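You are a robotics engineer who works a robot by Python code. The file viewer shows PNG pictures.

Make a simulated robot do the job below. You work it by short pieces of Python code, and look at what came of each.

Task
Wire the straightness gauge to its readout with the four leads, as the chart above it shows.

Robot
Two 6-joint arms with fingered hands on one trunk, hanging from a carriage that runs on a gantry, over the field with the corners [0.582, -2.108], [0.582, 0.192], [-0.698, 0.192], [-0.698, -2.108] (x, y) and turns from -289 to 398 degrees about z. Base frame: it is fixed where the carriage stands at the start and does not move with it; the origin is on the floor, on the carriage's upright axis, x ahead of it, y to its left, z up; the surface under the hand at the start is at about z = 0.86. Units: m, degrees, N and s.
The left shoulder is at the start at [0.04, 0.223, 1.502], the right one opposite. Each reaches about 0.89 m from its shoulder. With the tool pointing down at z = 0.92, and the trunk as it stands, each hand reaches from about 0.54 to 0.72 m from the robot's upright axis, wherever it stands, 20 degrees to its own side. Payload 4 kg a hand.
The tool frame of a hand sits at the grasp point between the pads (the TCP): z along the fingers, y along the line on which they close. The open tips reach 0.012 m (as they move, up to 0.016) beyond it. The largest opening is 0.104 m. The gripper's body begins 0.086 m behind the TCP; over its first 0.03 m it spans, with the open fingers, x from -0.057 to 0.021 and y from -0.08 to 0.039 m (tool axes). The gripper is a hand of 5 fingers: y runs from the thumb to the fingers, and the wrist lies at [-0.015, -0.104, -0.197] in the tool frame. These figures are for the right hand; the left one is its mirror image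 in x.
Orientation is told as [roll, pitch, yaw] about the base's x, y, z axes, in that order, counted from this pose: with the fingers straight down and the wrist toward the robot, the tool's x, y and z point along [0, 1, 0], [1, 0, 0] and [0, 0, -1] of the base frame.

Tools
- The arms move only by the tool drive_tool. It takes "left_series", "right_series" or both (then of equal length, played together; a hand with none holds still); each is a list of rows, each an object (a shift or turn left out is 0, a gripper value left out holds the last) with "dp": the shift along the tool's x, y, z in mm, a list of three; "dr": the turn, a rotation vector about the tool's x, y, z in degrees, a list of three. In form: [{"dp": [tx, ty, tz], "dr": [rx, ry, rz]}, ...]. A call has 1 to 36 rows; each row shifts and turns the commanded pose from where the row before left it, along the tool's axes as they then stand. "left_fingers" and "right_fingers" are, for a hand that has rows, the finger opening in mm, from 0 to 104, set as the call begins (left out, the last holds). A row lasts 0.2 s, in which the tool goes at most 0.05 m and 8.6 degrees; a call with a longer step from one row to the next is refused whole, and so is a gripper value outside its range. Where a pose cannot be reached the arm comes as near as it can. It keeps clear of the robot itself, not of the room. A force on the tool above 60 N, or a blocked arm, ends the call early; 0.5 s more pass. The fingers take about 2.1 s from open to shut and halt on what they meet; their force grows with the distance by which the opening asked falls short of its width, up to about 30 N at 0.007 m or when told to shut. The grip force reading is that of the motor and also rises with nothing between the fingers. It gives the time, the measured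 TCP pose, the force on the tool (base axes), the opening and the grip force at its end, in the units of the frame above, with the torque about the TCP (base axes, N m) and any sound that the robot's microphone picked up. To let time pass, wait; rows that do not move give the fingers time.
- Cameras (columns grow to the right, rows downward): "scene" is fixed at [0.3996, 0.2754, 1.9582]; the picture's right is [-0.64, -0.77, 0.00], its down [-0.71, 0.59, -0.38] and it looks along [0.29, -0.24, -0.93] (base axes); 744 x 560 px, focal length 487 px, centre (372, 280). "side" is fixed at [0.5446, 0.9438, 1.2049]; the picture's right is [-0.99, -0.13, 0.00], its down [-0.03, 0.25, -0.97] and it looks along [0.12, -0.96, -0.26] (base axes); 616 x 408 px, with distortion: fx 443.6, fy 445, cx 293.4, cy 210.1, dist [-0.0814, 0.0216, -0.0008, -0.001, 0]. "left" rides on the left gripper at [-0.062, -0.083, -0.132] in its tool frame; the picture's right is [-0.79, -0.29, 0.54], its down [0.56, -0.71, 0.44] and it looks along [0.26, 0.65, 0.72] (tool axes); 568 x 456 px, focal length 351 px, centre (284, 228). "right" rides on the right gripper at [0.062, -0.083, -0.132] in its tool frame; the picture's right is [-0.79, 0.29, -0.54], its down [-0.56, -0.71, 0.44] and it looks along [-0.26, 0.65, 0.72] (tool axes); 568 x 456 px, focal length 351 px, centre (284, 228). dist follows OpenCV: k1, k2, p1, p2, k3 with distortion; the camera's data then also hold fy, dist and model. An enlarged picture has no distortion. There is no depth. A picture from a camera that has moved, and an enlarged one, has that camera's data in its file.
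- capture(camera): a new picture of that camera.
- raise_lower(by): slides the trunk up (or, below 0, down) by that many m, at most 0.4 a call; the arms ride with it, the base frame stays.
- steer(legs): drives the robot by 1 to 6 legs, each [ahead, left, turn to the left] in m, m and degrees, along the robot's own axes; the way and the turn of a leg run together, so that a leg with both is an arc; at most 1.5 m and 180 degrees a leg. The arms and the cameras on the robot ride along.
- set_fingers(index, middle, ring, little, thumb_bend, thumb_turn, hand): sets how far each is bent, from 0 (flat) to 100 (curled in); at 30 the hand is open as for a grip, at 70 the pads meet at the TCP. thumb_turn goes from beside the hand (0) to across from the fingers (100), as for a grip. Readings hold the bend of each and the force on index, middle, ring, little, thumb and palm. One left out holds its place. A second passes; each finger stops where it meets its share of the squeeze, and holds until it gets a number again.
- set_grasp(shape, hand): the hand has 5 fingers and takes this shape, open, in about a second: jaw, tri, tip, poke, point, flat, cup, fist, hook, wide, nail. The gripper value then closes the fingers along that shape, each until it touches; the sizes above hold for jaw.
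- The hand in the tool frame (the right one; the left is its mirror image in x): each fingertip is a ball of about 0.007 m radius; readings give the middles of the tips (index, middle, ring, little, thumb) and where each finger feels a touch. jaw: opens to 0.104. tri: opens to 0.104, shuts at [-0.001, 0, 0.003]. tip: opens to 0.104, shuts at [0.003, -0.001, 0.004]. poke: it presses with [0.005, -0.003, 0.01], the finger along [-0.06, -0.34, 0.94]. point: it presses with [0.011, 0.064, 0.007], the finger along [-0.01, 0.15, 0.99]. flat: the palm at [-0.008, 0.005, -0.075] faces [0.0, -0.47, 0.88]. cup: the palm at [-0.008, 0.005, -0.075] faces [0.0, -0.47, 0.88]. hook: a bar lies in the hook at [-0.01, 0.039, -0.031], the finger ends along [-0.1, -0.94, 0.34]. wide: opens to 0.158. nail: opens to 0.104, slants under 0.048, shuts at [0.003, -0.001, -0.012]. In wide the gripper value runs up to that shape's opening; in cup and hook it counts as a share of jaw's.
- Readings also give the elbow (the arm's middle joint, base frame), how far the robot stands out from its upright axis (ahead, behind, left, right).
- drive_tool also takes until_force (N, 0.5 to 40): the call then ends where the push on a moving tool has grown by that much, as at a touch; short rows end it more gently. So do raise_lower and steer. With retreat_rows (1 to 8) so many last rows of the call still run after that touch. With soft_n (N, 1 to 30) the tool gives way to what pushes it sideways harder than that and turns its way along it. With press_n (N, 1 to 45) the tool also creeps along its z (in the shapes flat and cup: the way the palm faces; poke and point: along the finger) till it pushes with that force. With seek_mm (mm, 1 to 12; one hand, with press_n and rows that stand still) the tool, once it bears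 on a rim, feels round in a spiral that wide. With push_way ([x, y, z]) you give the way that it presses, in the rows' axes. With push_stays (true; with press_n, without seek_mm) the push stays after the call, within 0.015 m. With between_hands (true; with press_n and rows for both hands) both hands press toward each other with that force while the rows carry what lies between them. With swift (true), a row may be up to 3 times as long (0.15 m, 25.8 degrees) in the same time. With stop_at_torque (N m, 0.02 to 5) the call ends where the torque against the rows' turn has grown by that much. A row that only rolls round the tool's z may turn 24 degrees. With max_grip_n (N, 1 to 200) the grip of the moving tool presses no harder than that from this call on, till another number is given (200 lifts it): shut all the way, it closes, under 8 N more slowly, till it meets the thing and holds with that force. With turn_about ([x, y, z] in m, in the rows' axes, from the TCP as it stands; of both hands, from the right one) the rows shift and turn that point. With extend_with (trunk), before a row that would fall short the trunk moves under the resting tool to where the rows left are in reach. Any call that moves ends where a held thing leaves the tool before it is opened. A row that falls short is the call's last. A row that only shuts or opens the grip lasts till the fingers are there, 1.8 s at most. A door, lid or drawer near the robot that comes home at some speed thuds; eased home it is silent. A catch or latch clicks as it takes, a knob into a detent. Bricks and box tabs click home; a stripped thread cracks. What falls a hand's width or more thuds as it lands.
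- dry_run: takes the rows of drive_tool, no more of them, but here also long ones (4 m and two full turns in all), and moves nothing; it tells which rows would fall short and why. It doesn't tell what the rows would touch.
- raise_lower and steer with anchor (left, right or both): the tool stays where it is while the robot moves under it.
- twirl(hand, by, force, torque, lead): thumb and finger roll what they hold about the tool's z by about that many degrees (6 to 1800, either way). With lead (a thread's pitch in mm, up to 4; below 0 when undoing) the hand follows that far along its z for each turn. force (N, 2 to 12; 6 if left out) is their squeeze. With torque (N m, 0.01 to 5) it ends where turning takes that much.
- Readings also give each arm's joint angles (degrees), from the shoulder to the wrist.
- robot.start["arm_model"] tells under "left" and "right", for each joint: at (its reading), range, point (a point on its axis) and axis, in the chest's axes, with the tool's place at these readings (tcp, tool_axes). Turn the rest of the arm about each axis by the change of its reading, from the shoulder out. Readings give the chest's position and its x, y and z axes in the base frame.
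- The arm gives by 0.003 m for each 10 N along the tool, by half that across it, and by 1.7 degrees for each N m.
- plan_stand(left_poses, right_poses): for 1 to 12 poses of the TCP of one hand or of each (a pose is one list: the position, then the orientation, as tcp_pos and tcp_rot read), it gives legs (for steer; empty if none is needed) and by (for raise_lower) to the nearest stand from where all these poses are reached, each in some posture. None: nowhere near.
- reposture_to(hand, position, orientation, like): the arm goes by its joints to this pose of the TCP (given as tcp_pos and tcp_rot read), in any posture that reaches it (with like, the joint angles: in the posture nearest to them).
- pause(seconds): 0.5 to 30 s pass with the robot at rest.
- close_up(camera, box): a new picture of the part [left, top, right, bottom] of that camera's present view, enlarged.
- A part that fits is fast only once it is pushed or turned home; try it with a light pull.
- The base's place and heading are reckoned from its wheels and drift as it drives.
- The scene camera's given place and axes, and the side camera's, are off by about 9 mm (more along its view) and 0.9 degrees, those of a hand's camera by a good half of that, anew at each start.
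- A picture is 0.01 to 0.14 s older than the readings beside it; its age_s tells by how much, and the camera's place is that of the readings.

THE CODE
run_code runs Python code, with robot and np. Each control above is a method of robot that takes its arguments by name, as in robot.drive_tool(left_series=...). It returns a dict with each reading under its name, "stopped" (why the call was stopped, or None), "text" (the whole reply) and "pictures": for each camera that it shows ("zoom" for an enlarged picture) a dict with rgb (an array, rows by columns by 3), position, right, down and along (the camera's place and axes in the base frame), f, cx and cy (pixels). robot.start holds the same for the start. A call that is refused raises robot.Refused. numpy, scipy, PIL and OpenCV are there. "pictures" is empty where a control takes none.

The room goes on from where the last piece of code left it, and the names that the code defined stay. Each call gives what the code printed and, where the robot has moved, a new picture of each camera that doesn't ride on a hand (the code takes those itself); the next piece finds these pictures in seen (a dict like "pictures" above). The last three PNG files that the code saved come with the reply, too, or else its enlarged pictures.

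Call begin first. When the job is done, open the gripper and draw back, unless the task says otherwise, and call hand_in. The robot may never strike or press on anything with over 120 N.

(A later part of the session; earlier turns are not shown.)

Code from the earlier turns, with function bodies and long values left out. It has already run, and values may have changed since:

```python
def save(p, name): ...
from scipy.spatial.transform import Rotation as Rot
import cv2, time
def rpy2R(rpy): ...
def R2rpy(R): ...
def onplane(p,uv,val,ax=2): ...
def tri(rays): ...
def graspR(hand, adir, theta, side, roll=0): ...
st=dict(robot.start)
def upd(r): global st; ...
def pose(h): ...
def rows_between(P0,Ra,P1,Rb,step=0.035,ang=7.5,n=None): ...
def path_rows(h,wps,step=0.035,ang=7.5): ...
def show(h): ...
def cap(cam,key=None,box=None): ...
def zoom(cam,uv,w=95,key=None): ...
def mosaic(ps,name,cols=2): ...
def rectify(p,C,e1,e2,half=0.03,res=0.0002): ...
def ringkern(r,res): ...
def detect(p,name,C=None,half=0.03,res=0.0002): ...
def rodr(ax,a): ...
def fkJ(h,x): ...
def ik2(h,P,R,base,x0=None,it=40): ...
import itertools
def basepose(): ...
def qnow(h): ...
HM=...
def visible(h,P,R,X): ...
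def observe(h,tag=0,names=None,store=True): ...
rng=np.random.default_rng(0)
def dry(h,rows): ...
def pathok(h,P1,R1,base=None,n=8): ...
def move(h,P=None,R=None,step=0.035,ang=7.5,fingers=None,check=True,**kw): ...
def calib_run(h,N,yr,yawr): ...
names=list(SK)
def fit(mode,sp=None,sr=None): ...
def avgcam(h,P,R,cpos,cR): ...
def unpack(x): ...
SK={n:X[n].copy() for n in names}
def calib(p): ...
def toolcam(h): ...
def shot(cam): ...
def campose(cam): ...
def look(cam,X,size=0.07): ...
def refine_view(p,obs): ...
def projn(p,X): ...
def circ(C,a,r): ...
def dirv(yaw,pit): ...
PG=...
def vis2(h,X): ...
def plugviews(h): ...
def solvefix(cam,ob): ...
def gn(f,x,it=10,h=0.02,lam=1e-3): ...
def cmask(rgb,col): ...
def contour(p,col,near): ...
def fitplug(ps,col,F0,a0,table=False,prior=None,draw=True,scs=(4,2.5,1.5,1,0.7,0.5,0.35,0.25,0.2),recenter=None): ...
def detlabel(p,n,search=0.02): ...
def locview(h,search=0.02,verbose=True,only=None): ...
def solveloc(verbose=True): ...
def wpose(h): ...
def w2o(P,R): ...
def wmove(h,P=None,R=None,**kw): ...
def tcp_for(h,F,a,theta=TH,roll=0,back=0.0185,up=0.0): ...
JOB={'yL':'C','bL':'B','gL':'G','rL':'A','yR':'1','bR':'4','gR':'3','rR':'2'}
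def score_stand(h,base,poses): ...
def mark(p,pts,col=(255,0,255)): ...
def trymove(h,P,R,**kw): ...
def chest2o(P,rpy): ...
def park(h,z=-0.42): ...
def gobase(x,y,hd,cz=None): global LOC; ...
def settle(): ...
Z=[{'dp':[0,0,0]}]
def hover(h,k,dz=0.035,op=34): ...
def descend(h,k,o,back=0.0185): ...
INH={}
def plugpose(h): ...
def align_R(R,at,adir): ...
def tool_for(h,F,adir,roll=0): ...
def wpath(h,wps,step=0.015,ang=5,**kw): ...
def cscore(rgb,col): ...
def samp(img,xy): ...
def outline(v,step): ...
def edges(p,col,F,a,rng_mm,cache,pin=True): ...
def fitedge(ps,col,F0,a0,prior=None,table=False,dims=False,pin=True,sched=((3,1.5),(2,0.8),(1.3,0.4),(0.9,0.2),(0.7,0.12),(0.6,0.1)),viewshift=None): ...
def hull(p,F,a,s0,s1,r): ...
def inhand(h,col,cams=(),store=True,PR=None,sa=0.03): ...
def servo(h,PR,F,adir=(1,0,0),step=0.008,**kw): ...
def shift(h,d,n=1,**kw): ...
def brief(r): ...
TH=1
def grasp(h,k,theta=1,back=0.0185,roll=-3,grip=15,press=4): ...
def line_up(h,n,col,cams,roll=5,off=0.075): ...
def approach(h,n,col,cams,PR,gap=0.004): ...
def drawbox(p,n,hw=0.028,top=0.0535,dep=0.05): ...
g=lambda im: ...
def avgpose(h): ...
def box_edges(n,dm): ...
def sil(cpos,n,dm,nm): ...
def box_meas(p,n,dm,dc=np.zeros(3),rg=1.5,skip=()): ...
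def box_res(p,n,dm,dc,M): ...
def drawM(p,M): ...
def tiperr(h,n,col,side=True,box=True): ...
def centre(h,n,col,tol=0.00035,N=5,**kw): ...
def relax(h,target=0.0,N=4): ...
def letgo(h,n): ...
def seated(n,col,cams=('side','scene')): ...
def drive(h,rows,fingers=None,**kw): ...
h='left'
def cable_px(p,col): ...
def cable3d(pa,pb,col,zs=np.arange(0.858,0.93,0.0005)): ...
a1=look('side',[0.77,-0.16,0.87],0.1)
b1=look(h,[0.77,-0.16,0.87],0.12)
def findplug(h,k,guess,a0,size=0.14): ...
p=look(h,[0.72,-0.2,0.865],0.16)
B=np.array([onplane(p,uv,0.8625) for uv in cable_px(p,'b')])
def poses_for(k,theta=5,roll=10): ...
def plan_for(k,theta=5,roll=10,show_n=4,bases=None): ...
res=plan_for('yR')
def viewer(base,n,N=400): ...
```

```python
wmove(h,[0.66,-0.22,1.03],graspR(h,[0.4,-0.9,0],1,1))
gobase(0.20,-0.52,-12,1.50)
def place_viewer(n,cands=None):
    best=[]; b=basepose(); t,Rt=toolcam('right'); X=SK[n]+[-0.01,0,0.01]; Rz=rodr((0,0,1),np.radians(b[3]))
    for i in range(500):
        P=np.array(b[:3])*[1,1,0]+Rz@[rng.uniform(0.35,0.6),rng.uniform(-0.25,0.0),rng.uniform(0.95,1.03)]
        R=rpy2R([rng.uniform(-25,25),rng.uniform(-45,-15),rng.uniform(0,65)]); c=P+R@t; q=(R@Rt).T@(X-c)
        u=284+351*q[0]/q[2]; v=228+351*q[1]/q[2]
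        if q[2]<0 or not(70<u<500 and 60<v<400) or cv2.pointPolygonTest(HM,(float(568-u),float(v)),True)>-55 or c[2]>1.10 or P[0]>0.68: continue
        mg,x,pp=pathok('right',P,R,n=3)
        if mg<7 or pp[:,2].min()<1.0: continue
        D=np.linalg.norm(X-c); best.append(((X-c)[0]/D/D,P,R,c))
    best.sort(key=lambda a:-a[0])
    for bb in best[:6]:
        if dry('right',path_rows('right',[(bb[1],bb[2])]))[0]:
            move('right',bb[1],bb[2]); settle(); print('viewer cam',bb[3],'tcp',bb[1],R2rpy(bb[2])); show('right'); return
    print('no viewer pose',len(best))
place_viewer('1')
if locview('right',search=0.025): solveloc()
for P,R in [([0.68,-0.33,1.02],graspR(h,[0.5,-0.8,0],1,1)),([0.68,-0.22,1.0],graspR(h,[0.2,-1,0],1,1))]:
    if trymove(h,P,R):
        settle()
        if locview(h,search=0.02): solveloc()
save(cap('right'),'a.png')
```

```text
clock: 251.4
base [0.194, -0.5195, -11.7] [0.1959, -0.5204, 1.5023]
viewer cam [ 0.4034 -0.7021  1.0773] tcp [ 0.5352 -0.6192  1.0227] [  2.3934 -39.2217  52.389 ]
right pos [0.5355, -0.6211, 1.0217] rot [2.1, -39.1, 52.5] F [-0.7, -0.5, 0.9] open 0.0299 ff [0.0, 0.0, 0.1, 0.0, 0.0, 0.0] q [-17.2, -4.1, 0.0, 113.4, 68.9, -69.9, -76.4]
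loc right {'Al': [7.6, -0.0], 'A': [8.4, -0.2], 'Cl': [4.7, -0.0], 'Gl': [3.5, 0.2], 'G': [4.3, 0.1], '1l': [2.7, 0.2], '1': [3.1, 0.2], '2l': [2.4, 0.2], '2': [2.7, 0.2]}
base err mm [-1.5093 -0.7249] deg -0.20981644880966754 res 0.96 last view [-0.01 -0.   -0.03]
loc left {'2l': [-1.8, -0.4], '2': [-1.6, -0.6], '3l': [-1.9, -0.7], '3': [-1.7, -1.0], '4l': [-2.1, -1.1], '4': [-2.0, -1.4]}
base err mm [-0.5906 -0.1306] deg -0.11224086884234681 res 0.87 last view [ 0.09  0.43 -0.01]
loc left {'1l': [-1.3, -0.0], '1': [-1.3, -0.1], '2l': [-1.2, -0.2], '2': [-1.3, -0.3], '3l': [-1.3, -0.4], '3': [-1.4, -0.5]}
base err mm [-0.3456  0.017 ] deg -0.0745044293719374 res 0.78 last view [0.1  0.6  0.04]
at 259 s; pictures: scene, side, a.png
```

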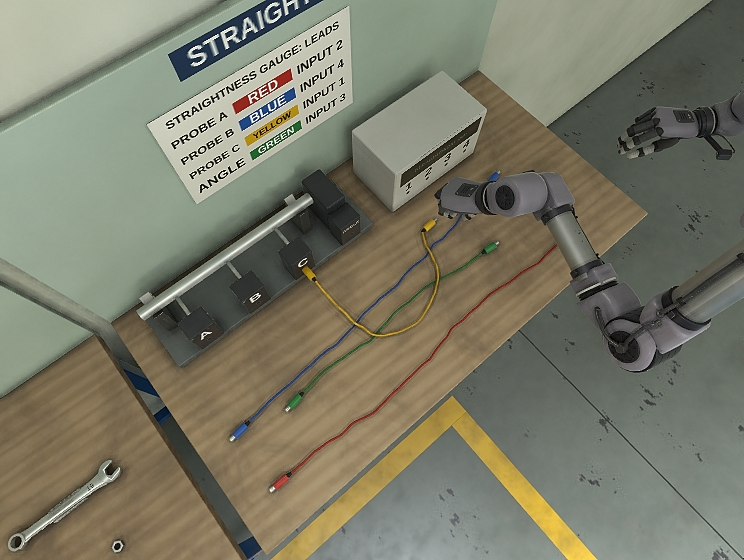

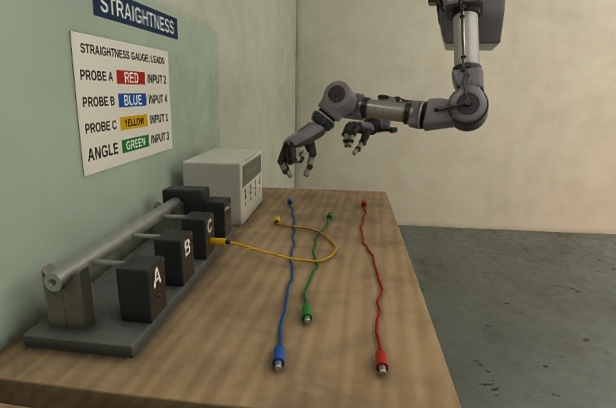

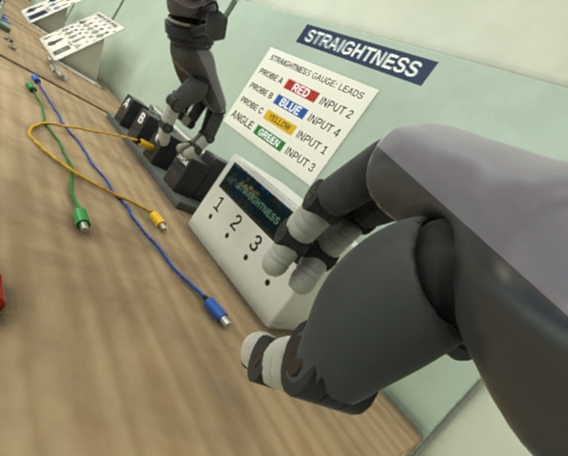

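```python
def pick(h,k,theta=5,roll=-2,op=28,back=0.0185,grip=15):
    global TH; TH=theta
    F,a=PG[k]; s=1 if h=='right' else -1
    P,R=tcp_for(h,F,a,theta,roll*s,back)
    wmove(h,[P[0],P[1],max(wpose(h)[0][2]-0.03,P[2]+0.06)],R,fingers=op); wmove(h,P+[0,0,0.035],R,step=0.02); settle()
    p=look(h,F-a*0.012,0.07); o=fitplug([p],k[0],F,a,table=True,recenter=False); o=fitedge([p],k[0],o['F'],o['a'],table=True)
    print('hover',k,'dF',(o['F']-F)*1000,'a',o['a'],round(o['inl'],2),o['n'])
    assert np.linalg.norm(o['F']-F)<0.008 and o['inl']>0.5
    PG[k]=(o['F'],o['a'])
    grasp(h,k,theta,back,roll,grip,press=3)
    return o['ims']
ims=pick(h,'yR')
ims.append(look(h,PG['yR'][0],0.07))
shift(h,[0,0,0.012],3); show(h); print(st[h+'_fingertips'])
o=inhand(h,'y',['right','side'],store=False)
mosaic(ims+o['ims'],'a.png',3)
```

```text
hover yR dF [-0.6119 -0.3627 -0.0005] a [ 0.0965 -0.9953  0.    ] 0.9 [(103, 48)]
STOPPED: stopped in row 8 (left hand): the force on the tool changed by as much as was asked; the commanded pose now lies on the row's line, as far along as the tool got
target [ 0.7328 -0.202   0.8715] at [ 0.7322 -0.2036  0.8723]
left pos [0.7322, -0.2032, 0.8723] rot [-5.5, -2.0, 5.4] F [0.6, 0.0, 1.0] open 0.0294 ff [0.0, 0.0, 0.0, 0.0, 0.3, 0.1] q [-1.7, 17.2, 0.0, 74.8, 11.7, -34.8, 18.1]
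left pos [0.7329, -0.2036, 0.8727] rot [-5.5, -2.0, 5.4] F [-0.5, -0.9, 5.2] open 0.0297 ff [0.0, 0.0, 0.0, 0.0, 5.4, 0.0] q [-1.6, 17.0, 0.0, 74.7, 11.6, -34.9, 18.1]
[[-0.0074, 0.0217, 0.004], [0.0098, 0.0218, 0.0032], [0.0264, -0.0068, -0.0557], [0.0409, -0.0095, -0.0615], [-0.0007, -0.0231, 0.0036]]
left pos [0.7331, -0.2038, 0.873] rot [-5.5, -2.0, 5.3] F [-2.1, -0.7, 6.2] open 0.0073 ff [9.1, 5.7, 0.0, 0.0, 17.5, 0.0] q [-1.7, 17.0, 0.0, 74.8, 11.5, -34.8, 18.2]
[[-0.0061, 0.0091, 0.0039], [0.0099, 0.0093, 0.0045], [0.0263, -0.0064, -0.0589], [0.0415, -0.0097, -0.0653], [0.0004, -0.0153, 0.0028]] 14.8
INH (array([-0.0161, -0.    ,  0.0066]), array([-0.9954,  0.005 ,  0.096 ]))
left pos [0.7299, -0.2037, 0.8832] rot [-5.4, -2.0, 5.3] F [-0.3, 0.1, -0.3] open 0.0061 ff [8.5, 6.3, 0.1, 0.0, 14.9, 0.0] q [-2.6, 17.6, 0.0, 77.7, 11.3, -36.8, 19.1]
[[-0.0058, 0.0089, 0.0041], [0.0099, 0.0093, 0.0045], [0.0278, -0.0045, -0.0658], [0.0426, -0.0085, -0.0697], [0.0014, -0.0158, 0.0027]]
tool [-14.5238  -2.028    7.1184] [-0.992   0.0022  0.1259] 0.75 [(2, 26), (77, 24), (45, 0)] [-0.0003 -0.001   0.005 ]
  world F [ 0.7295 -0.2193  0.8774] a [ 0.0947 -0.995  -0.0319] tip [ 0.7306 -0.2313  0.877 ]
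at 271 s; pictures: scene, side, a.png
```

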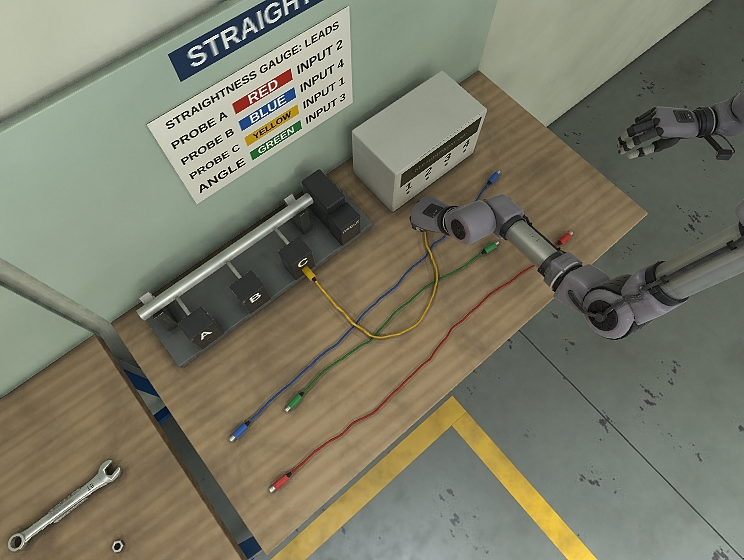

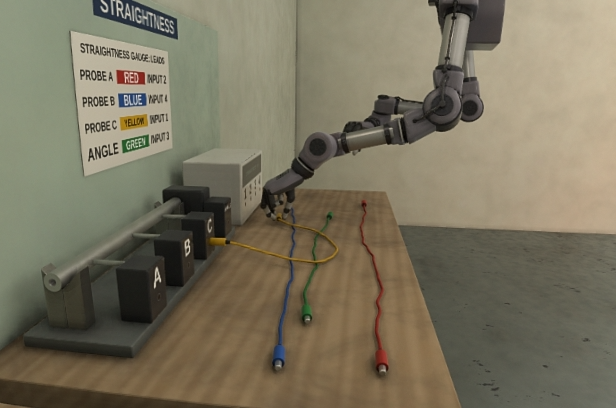

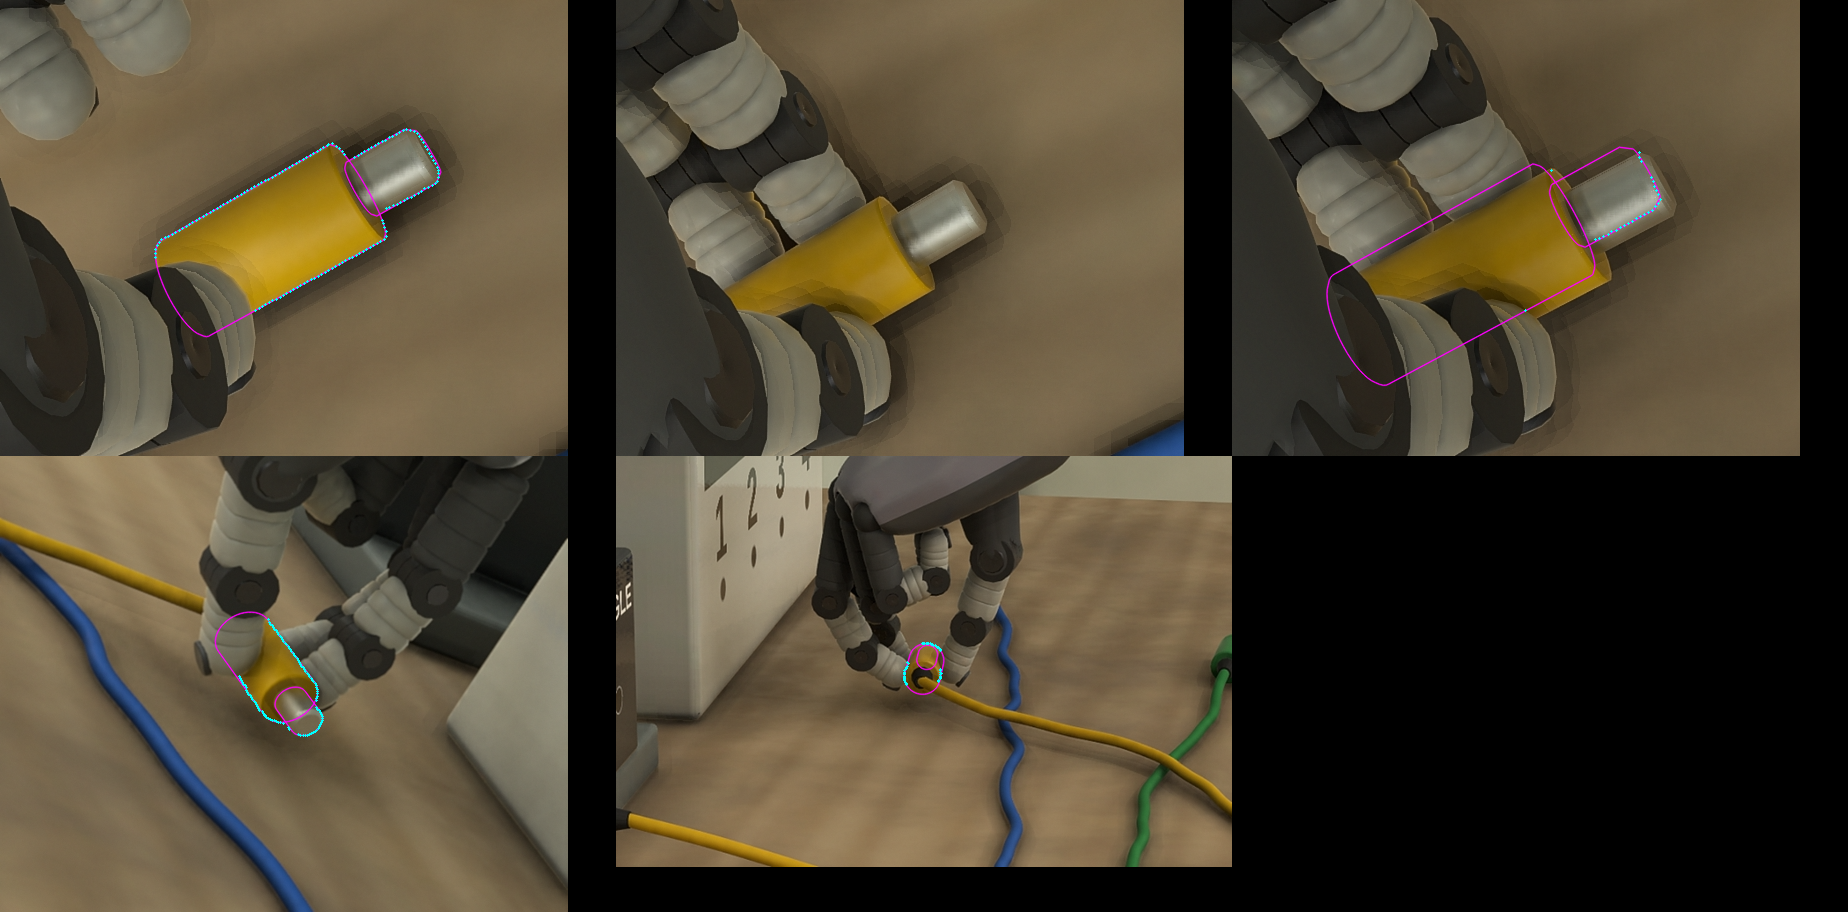

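```python
def owncam(h,P,R,X,size=0.06):
    p=look(h,X,size); t,Rc=toolcam(h); p['position']=P+R@t; p['right'],p['down'],p['along']=(R@Rc).T; return p
def inhand2(h,col,PR=None,ps=(),store=True):
    P,R=PR or avgpose(h); tips=np.array(st[h+'_fingertips']); ymid=((tips[0,1]+tips[1,1])/2+tips[4,1])/2
    f0=INH[h][0].copy(); at0=INH[h][1]/np.linalg.norm(INH[h][1]); f0[1]=ymid+at0[1]*f0[0]/at0[0]
    F,a=P+R@f0,R@at0; p=owncam(h,P,R,F-a*0.008)
    def prior(F,a):
        f,at=R.T@(F-P),R.T@a; c=f-at*f[0]/at[0]
        return [(c[1]-ymid)/0.0003*4]+list((at-at0)/0.02*4)+list((f-f0)/0.002*4)
    o=fitedge([p],col,F,a,prior=prior); o=fitedge([p],col,o['F'],o['a'],prior=prior)
    f,at=R.T@(o['F']-P),R.T@o['a']
    offs=[round(float((f+at*(tips[i,0]-f[0])/at[0]-tips[i])[2]*1000),1) for i in(0,1,4)]
    print('inhand',(f*1000).round(1),at.round(3),round(o['inl'],2),o['n'],'axis beyond tips',offs,'middle from front',round(abs(f[0]-tips[1,0])*1000,1))
    if store: INH[h]=(f,at)
    return o
o=inhand2(h,'y'); print(avgpose(h)[0])
mosaic(o['ims']+[look('right',o['F'],0.06)],'a.png')
```

```text
inhand [-15.9  -3.6   7.7] [-0.994 -0.015  0.106] 0.82 [(76, 44)] axis beyond tips [2.5, 0.5, 3.2] middle from front 25.8
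[ 0.7307 -0.2046  0.8834]
at 271 s; pictures: a.png
```

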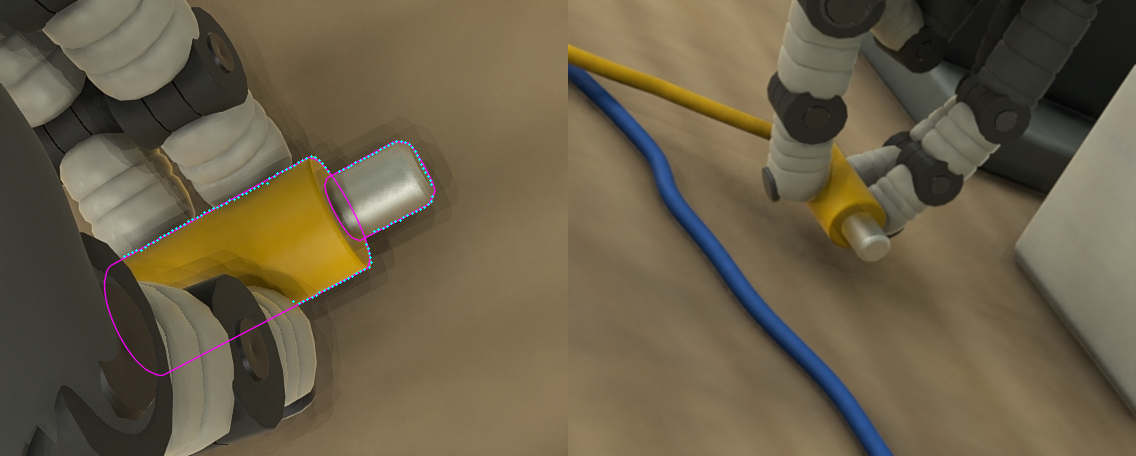

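```python
def relplug(h,k):
    P,R=avgpose(h); F,a=PG[k]; p=owncam(h,P,R,F-a*0.012,0.075)
    o=fitplug([p],k[0],F,a,table=True,recenter=False); o=fitedge([p],k[0],o['F'],o['a'],table=True)
    assert o['inl']>0.45 and np.linalg.norm(o['F']-F)<0.012,(o['inl'],o['F'])
    PG[k]=(o['F'],o['a']); return P,R,o
def grasp(h,k,theta=4,back=0.020,roll=-2,grip=15,press=8):
    s=1 if h=='right' else -1
    for it in range(3):
        P,R,o=relplug(h,k); F,a=PG[k]; a=a*[1,1,0]; a/=np.linalg.norm(a)
        P1,R1=tcp_for(h,F,a,theta,roll*s,back); P1=P1+[0,0,0.006]
        e=P1-P; print('  rel err',(e*1000).round(1),round(np.degrees(Rot.from_matrix(R.T@R1).magnitude()),1),round(o['inl'],2))
        if it and np.linalg.norm(e[:2])<0.0009 and abs(e[2])<0.003: break
        r=drive(h,rows_between(P,R,P1,R1,0.006,3),until_force=3)
        if r['stopped']: print('early touch'); show(h); return None
    r=shift(h,[0,0,-0.011],11,until_force=2); show(h)
    shift(h,[0,0,0.0008],1)
    drive(h,Z*2,fingers=0,max_grip_n=4); show(h); print(st[h+'_fingertips'])
    drive(h,Z*6,press_n=press); show(h)
    drive(h,Z*2,fingers=0,max_grip_n=grip); show(h); print(st[h+'_fingertips'])
    P,R=avgpose(h); INH[h]=(R.T@(F-P),R.T@a); o=inhand2(h,k[0],(P,R))
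    shift(h,[0,0,0.008],4); show(h); o=inhand2(h,k[0]); return o
r=shift(h,[0.002,0,-0.014],14,until_force=2); drive(h,Z*2,fingers=26); shift(h,[0,0,0.008],2)
PG['yR']=(plugpose(h)[0]*[1,1,0]+[0,0,0.868],PG['yR'][1])
o=grasp(h,'yR'); mosaic(o['ims']+[look('right',o['F'],0.06),look('side',o['F'],0.06)],'a.png',3)
```

```text
STOPPED: stopped in row 13 (left hand): the force on the tool changed by as much as was asked; the commanded pose now lies on the row's line, as far along as the tool got
  rel err [-2.6  3.8 -4.5] 1.5 0.93
  rel err [-0.   0.1  0.8] 0.4 0.91
STOPPED: stopped in row 5 (left hand): the force on the tool changed by as much as was asked; the commanded pose now lies on the row's line, as far along as the tool got
left pos [0.7312, -0.1997, 0.8723] rot [-4.1, -2.4, 5.5] F [-0.4, -0.4, 0.3] open 0.0262 ff [0.1, 0.0, 0.0, 0.0, 0.2, 0.0] q [-1.9, 16.9, 0.0, 74.8, 9.1, -34.7, 19.3]
left pos [0.7302, -0.1987, 0.8734] rot [-4.1, -2.4, 5.5] F [-0.2, 0.1, 1.1] open 0.0124 ff [2.0, 1.8, 0.0, 0.1, 3.8, 0.0] q [-2.0, 17.0, 0.0, 74.9, 9.2, -34.6, 19.3]
[[-0.0065, 0.0129, 0.0042], [0.0106, 0.0132, 0.0042], [0.0263, -0.0075, -0.06], [0.0421, -0.0094, -0.0657], [-0.0003, -0.014, 0.003]]
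left pos [0.7327, -0.1982, 0.8726] rot [-4.2, -2.3, 5.5] F [-2.4, -0.5, 8.6] open 0.0134 ff [1.5, 2.9, 0.0, 0.0, 10.4, 0.0] q [-1.5, 16.9, 0.0, 74.2, 9.4, -34.5, 19.0]
left pos [0.7328, -0.1983, 0.8723] rot [-4.0, -2.5, 5.5] F [-0.5, -0.7, 6.0] open 0.0123 ff [6.4, 9.6, 0.0, 0.1, 16.2, 0.0] q [-1.6, 16.9, 0.0, 74.2, 9.2, -34.3, 19.1]
[[-0.0072, 0.0112, 0.0042], [0.0092, 0.0121, 0.0045], [0.0264, -0.004, -0.0653], [0.0432, -0.007, -0.0697], [-0.0008, -0.0121, 0.0025]]
inhand [-20.3   0.4   6. ] [-0.998  0.033  0.049] 0.81 [(90, 44)] axis beyond tips [1.2, 0.1, 2.6] middle from front 29.5
left pos [0.731, -0.1985, 0.8767] rot [-4.0, -2.3, 5.5] F [0.1, 0.2, -1.1] open 0.0118 ff [6.2, 6.9, 0.1, 0.0, 13.1, 0.1] q [-2.3, 17.1, 0.0, 75.8, 9.1, -35.3, 19.6]
inhand [-20.2   0.9   6.8] [-0.998  0.028  0.051] 0.9 [(90, 40)] axis beyond tips [2.1, 0.8, 3.3] middle from front 29.4
at 284 s; pictures: scene, side, a.png
```

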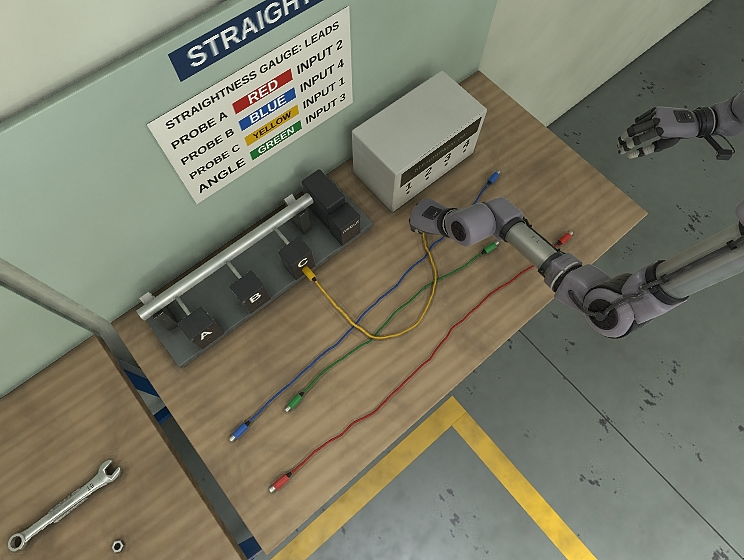

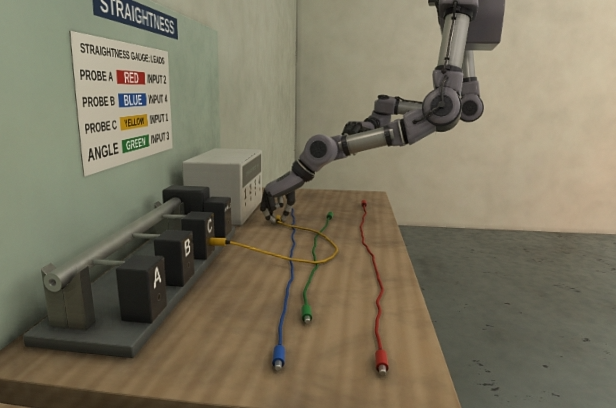

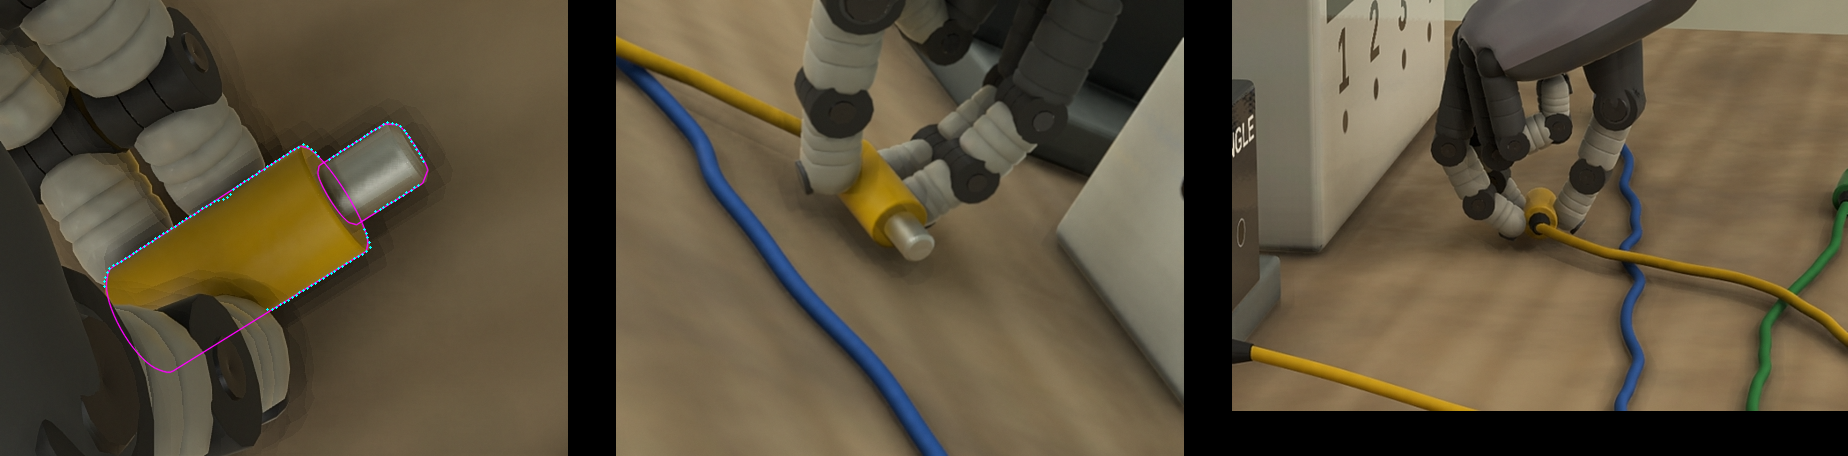

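```python
TH=3
def relview(cam,n,X,size=0.075):
    # picture of the plug whose camera place is corrected on the label above socket n
    pl=look(cam,SK[n]+[0,0,0.02],0.085); d=None; ds=[]
    for m in [n]+[k for k in names if k!=n and abs(SK[k][1]-SK[n][1])<0.15]:
        if m!=n: pl=look(cam,SK[m]+[0,0,0.02],0.085)
        d=detlabel(pl,m,0.012)
        if d is not None and d[2]>0.95:
            v=d[0]-pl['position']; v/=np.linalg.norm(v); e=d[0]-d[1]; ds.append((m,e-v*(e@v)))
            if m==n: break
    p=look(cam,X,size)
    if ds:
        c=np.mean([x[1] for x in ds],0); p['position']=p['position']+c; print('   ',cam,'fix',[x[0] for x in ds],(c*1000).round(2))
    else: print('   ',cam,'no label')
    return p
def tiperr2(h,n,col,viewer='right',side=True):
    P,R=avgpose(h); F0=P+R@INH[h][0]; a0=R@INH[h][1]; a0=a0/np.linalg.norm(a0)
    ps=[relview(viewer,n,F0-a0*0.006,0.06)]+([look('side',F0-a0*0.006,0.06)] if side else [])
    pri=lambda F,a:list((F-F0)/0.001*4)+list((a-a0)/0.015*5)
    o=fitedge(ps,col,F0,a0,prior=pri); o=fitedge(ps,col,o['F'],o['a'],prior=pri,sched=((1.5,0.6),(1.3,0.4),(1.3,0.3),(0.9,0.2),(0.7,0.12),(0.6,0.1)))
    e=o['F']+o['a']*0.012-SK[n]
    print('  odo',((F0+a0*0.012-SK[n])*1000).round(2),'-> tip',(e*1000).round(2),'a',o['a'].round(3),a0.round(3),o['n'],round(o['inl'],2))
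    return e,o
F,a=plugpose(h)
wpath(h,[tool_for(h,[F[0],F[1],0.905],a*[1,1,0],2),tool_for(h,[0.735,-0.215,0.912],[0.7,-0.7,0],6),tool_for(h,SK['1']-[0.075,0,0],[1,0,0],10)]); settle(); show(h)
ob=locview(h,search=0.01); PR=solveloc() if ob else avgpose(h); print('vis-avg',(PR[0]-avgpose(h)[0])*1000)
oi=inhand2(h,'y',PR); print('own tip',(oi['F']+oi['a']*0.012-SK['1'])*1000,oi['a'])
e,o=tiperr2(h,'1','y')
mosaic(oi['ims']+o['ims']+[look('side',plugpose(h)[0]+[0,0,0.07],0.24)],'a.png')
```

```text
left pos [0.7256, -0.208, 0.9171] rot [-3.2, 9.8, 88.5] F [0.2, 0.9, 0.0] open 0.0125 ff [6.7, 7.5, 0.0, 0.0, 14.4, 0.0] q [12.0, 7.4, 0.0, 69.5, -20.1, -83.6, 102.5]
loc left {'1l': [-1.0, 0.9], '1': [-0.6, -0.2]}
base err mm [-0.3398  0.1421] deg -0.06798275835497787 res 0.8 last view [-0.07  0.45 -0.17]
vis-avg [-0.0395  0.4667 -0.1693]
inhand [-20.4   0.6   6.4] [-0.998  0.037  0.05 ] 0.89 [(90, 41)] axis beyond tips [2.9, 0.9, 2.9] middle from front 29.9
own tip [-63.8639  -0.7764   1.7622] [ 0.9999  0.0102 -0.0016]
    right fix ['1'] [ 0.95 -0.94 -0.51]
  odo [-63.83  -1.25   1.92] -> tip [-63.69  -0.55   0.69] a [ 1.     0.009 -0.007] [ 1.     0.01  -0.002] [(25, 30), (14, 28)] 0.51
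at 289 s; pictures: scene, side, a.png
```

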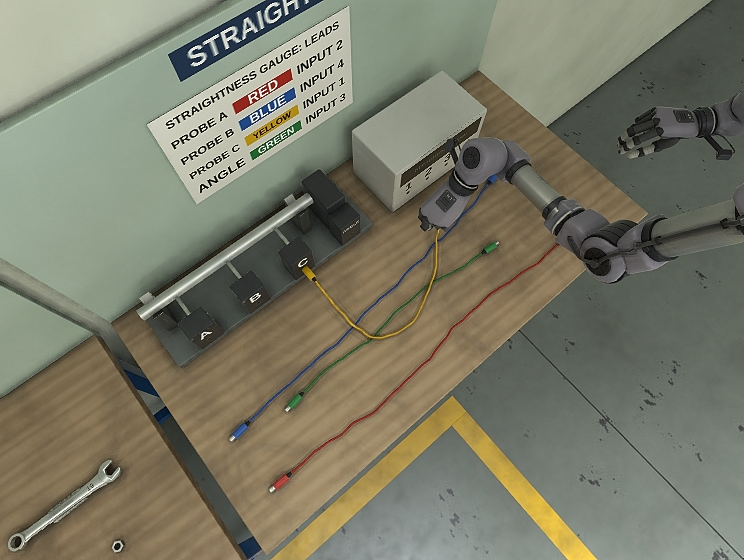

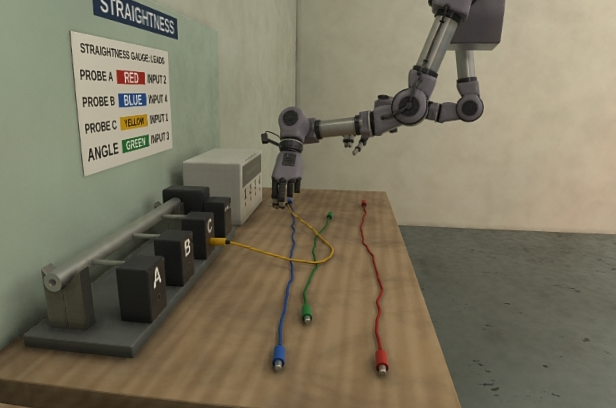

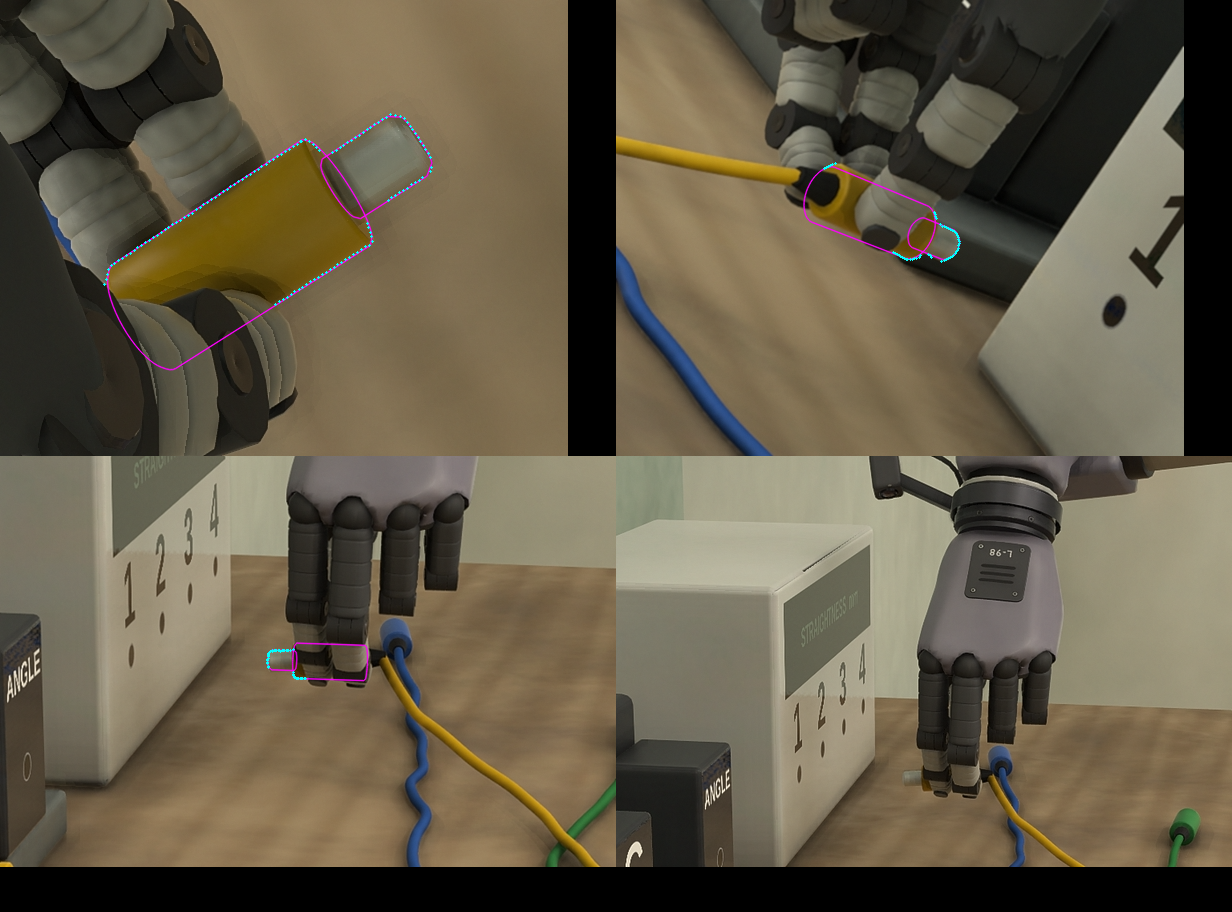

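```python
def advance(h,n,e,a,gap=0.004):
    P,R=avgpose(h); F=SK[n]+e-a*0.012; INHv=(R.T@(F-P),R.T@a)
    R1=align_R(R,INHv[1],[1,0,0]); P1=SK[n]-[0.012+gap,0,0]-R1@INHv[0]
    r=drive(h,rows_between(P,R,P1,R1,0.008,3),until_force=3); show(h); return r
def centre2(h,n,col,tol=0.0004,N=6,**kw):
    last=None
    for i in range(N):
        e,o=tiperr2(h,n,col,**kw)
        if np.linalg.norm(e[1:])<tol or i==N-1: break
        stuck=last is not None and np.linalg.norm(e-last)<0.0002; last=e
        k=0.4 if stuck else 0.9
        shift(h,[0,-e[1]*k,-e[2]*k],1)
    return e,o
advance(h,'1',e,(o['a']+oi['a'])/2)
e,o=centre2(h,'1','y'); show(h)
mosaic(o['ims'],'a.png')
```

```text
left pos [0.7848, -0.2069, 0.9152] rot [-3.4, 10.2, 87.9] F [-0.2, -0.7, 0.0] open 0.013 ff [6.7, 7.7, 0.1, 0.1, 14.6, 0.0] q [23.7, 7.8, 0.0, 52.2, -20.3, -77.2, 102.7]
    right fix ['2', '3'] [ 0.86 -1.07 -0.47]
  odo [-4.29 -0.34  0.19] -> tip [-4.45  0.4  -0.02] a [ 1.    -0.004 -0.017] [ 1.    -0.     0.003] [(67, 27), (13, 46)] 0.43
    right fix ['2', '3'] [ 0.79 -1.   -0.49]
  odo [-4.07 -0.34  0.04] -> tip [-4.42  0.3  -0.27] a [ 1.    -0.005 -0.018] [ 1.    -0.     0.003] [(67, 34), (13, 46)] 0.38
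    right fix ['2', '3'] [ 0.8  -1.01 -0.49]
  odo [-4.17 -0.34  0.04] -> tip [-4.45  0.26 -0.34] a [ 1.    -0.005 -0.018] [ 1.    -0.     0.003] [(66, 34), (13, 46)] 0.36
    right fix ['2', '3'] [ 0.78 -0.99 -0.5 ]
  odo [-4.19 -0.34 -0.01] -> tip [-4.47  0.34 -0.42] a [ 1.    -0.005 -0.018] [ 1.    -0.     0.003] [(67, 33), (13, 46)] 0.4
    right fix ['2', '3'] [ 0.79 -1.01 -0.51]
  odo [-4.29 -0.34 -0.06] -> tip [-4.51  0.31 -0.47] a [ 1.    -0.005 -0.019] [ 1.    -0.     0.003] [(67, 34), (12, 46)] 0.47
    right fix ['2', '3'] [ 0.79 -1.   -0.5 ]
  odo [-4.58 -0.11  1.22] -> tip [-4.67  0.39  0.43] a [ 1.    -0.003 -0.018] [1.    0.001 0.002] [(68, 34), (13, 46)] 0.38
left pos [0.7842, -0.2071, 0.9163] rot [-3.4, 10.2, 87.9] F [-0.1, 0.3, -0.4] open 0.013 ff [6.7, 7.7, 0.0, 0.1, 14.5, 0.0] q [23.7, 7.8, 0.0, 52.4, -20.3, -77.3, 102.6]
at 294 s; pictures: scene, side, a.png
```

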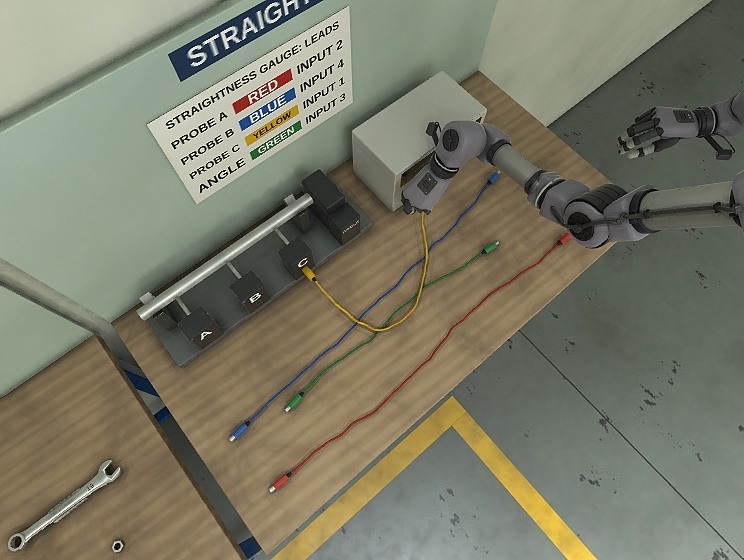

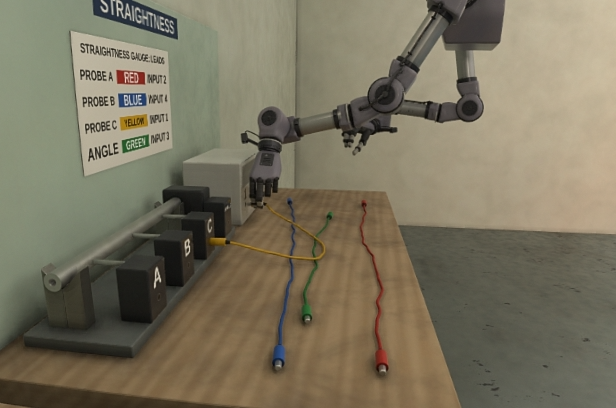

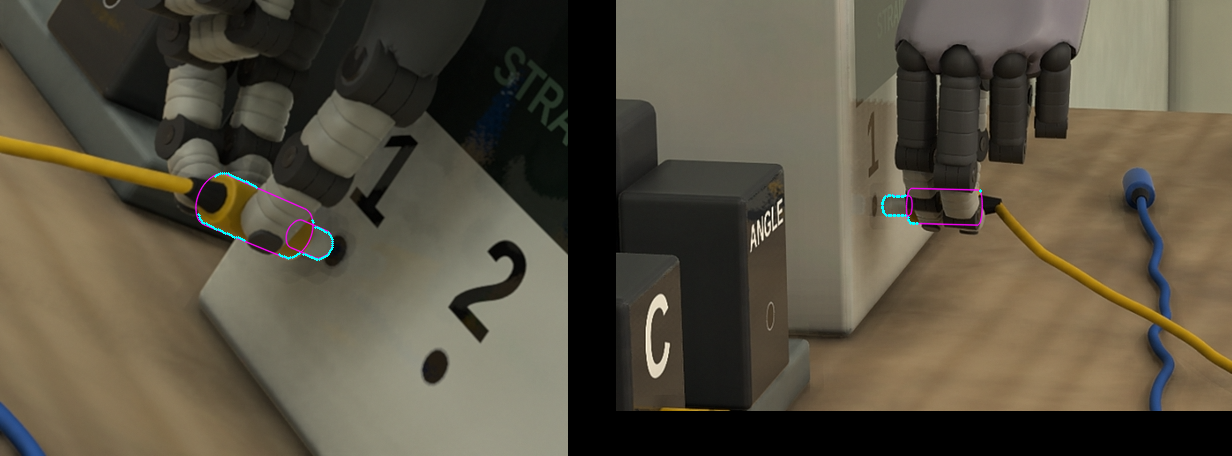

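```python
r=shift(h,[0.009,-0.0002,-0.0002],11,until_force=3); show(h)
e,o=tiperr2(h,'1','y'); mosaic(o['ims'],'a.png')
```

```text
left pos [0.7925, -0.208, 0.9146] rot [-3.3, 10.2, 87.9] F [-3.0, 0.8, 0.1] open 0.0116 ff [7.5, 6.4, 0.0, 0.1, 13.3, 0.0] q [25.7, 7.7, 0.0, 49.2, -20.6, -76.2, 102.9]
    right fix ['2', '3'] [ 0.81 -1.03 -0.5 ]
  odo [ 2.5  -0.88 -0.77] -> tip [ 2.56 -0.42  0.48] a [ 1.    -0.001 -0.007] [1.    0.001 0.001] [(57, 33), (17, 43)] 0.79
at 296 s; pictures: scene, side, a.png
```

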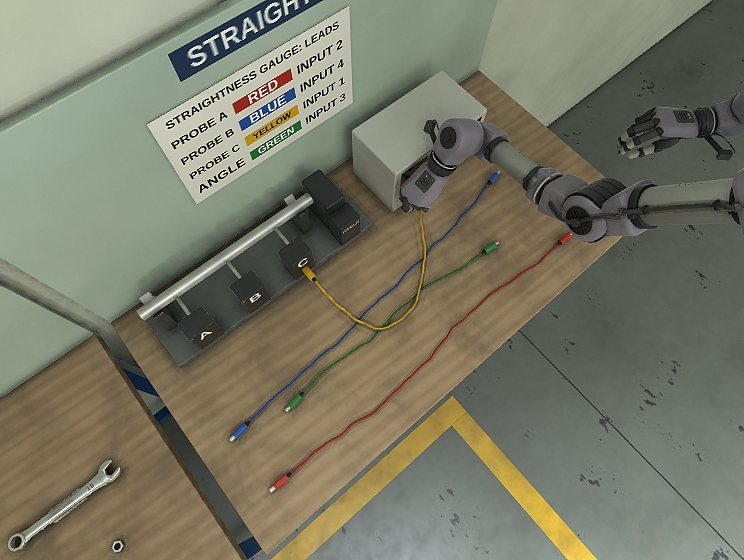

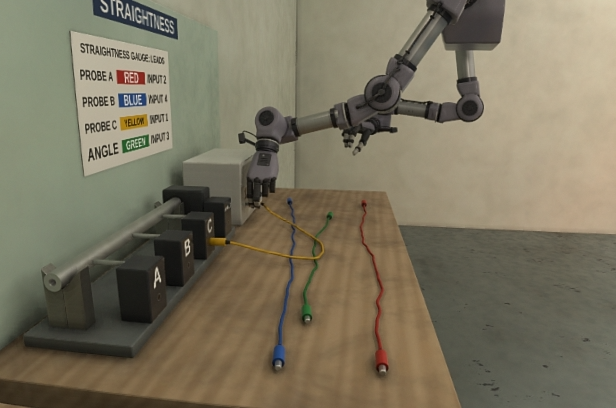

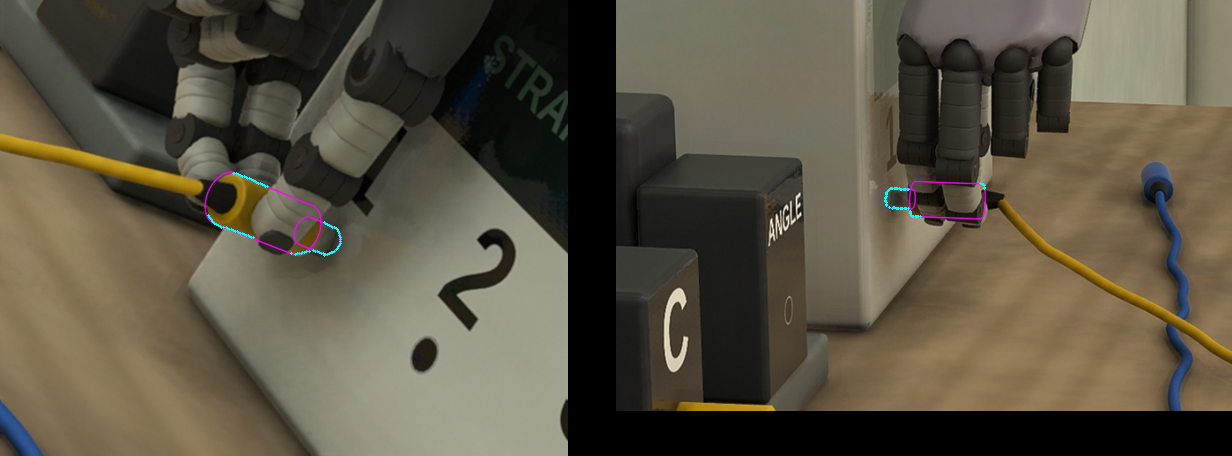

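```python
r=shift(h,[0.008,0,0],8,until_force=6); show(h)
e,o=tiperr2(h,'1','y'); mosaic([look('right',SK['1'],0.05),look('side',SK['1'],0.05)],'a.png')
```

```text
STOPPED: stopped in row 8 (left hand): the force on the tool changed by as much as was asked; the commanded pose now lies on the row's line, as far along as the tool got
left pos [0.7965, -0.2076, 0.9145] rot [-3.0, 10.1, 88.2] F [-3.6, 0.6, 1.1] open 0.0113 ff [7.2, 6.9, 0.1, 0.0, 13.0, 0.0] q [27.2, 7.7, 0.0, 46.5, -21.0, -75.5, 103.2]
    right fix ['2', '3'] [ 0.82 -1.03 -0.48]
  odo [ 7.32 -0.93 -0.63] -> tip [ 6.92 -0.3  -0.13] a [1.    0.006 0.001] [ 1.     0.004 -0.004] [(56, 23), (14, 36)] 0.57
at 299 s; pictures: scene, side, a.png
```

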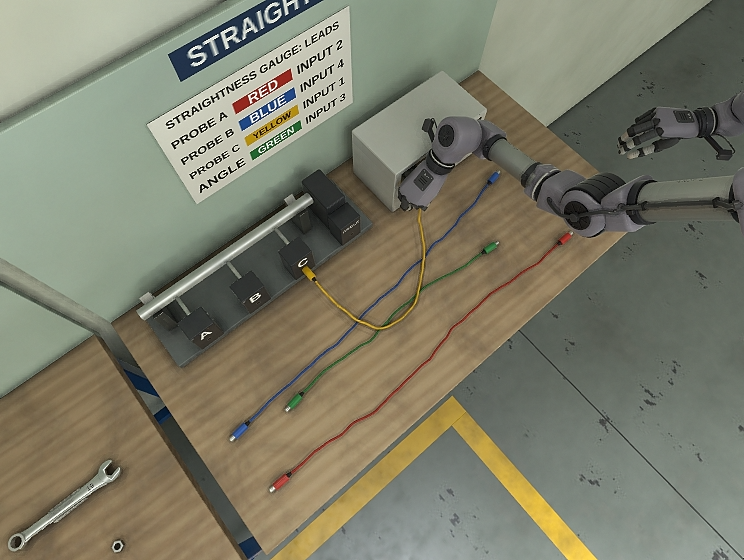

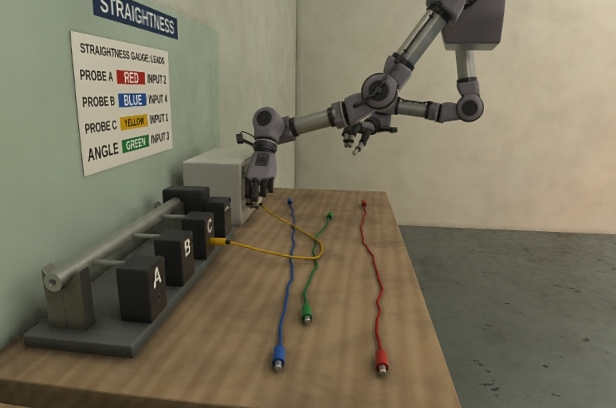

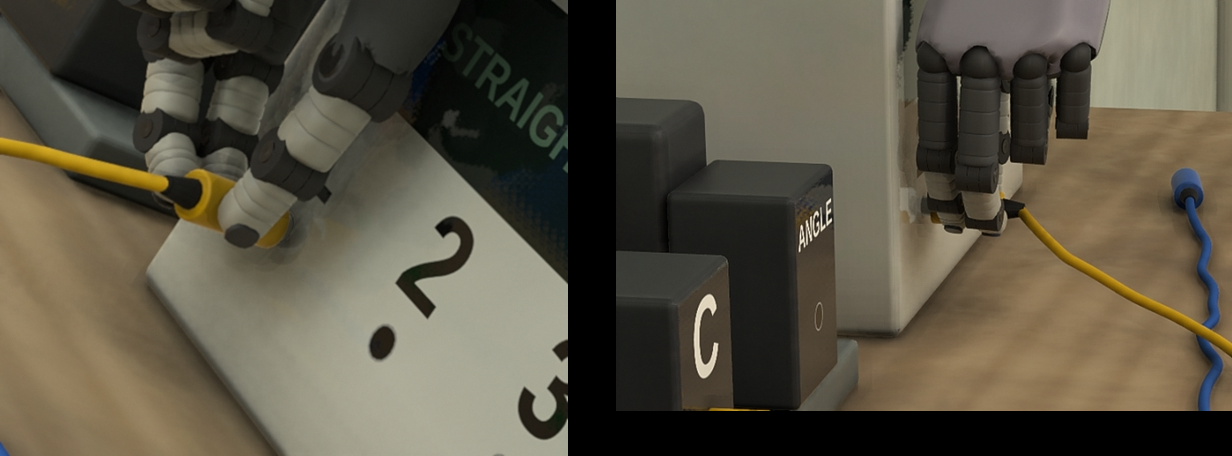

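```python
def home(h,lim=12,d=0.012):
    drive(h,Z,fingers=0,max_grip_n=22)
    r=shift(h,[d,0,0],12,until_force=lim); show(h); return 'snap' in r['text']
ok=home(h); print(ok)
mosaic([look('right',SK['1'],0.05),look('side',SK['1'],0.05)],'a.png')
```

```text
STOPPED: stopped in row 12 (left hand): the force on the tool changed by as much as was asked; the commanded pose now lies on the row's line, as far along as the tool got
!! heard: snap
left pos [0.8015, -0.2081, 0.9145] rot [-2.9, 9.9, 88.3] F [-6.7, 1.0, 1.4] open 0.0097 ff [10.6, 11.1, 0.0, 0.1, 20.5, 0.0] q [28.8, 7.7, 0.0, 43.9, -21.3, -74.6, 103.5]
True
at 302 s; pictures: scene, side, a.png
```

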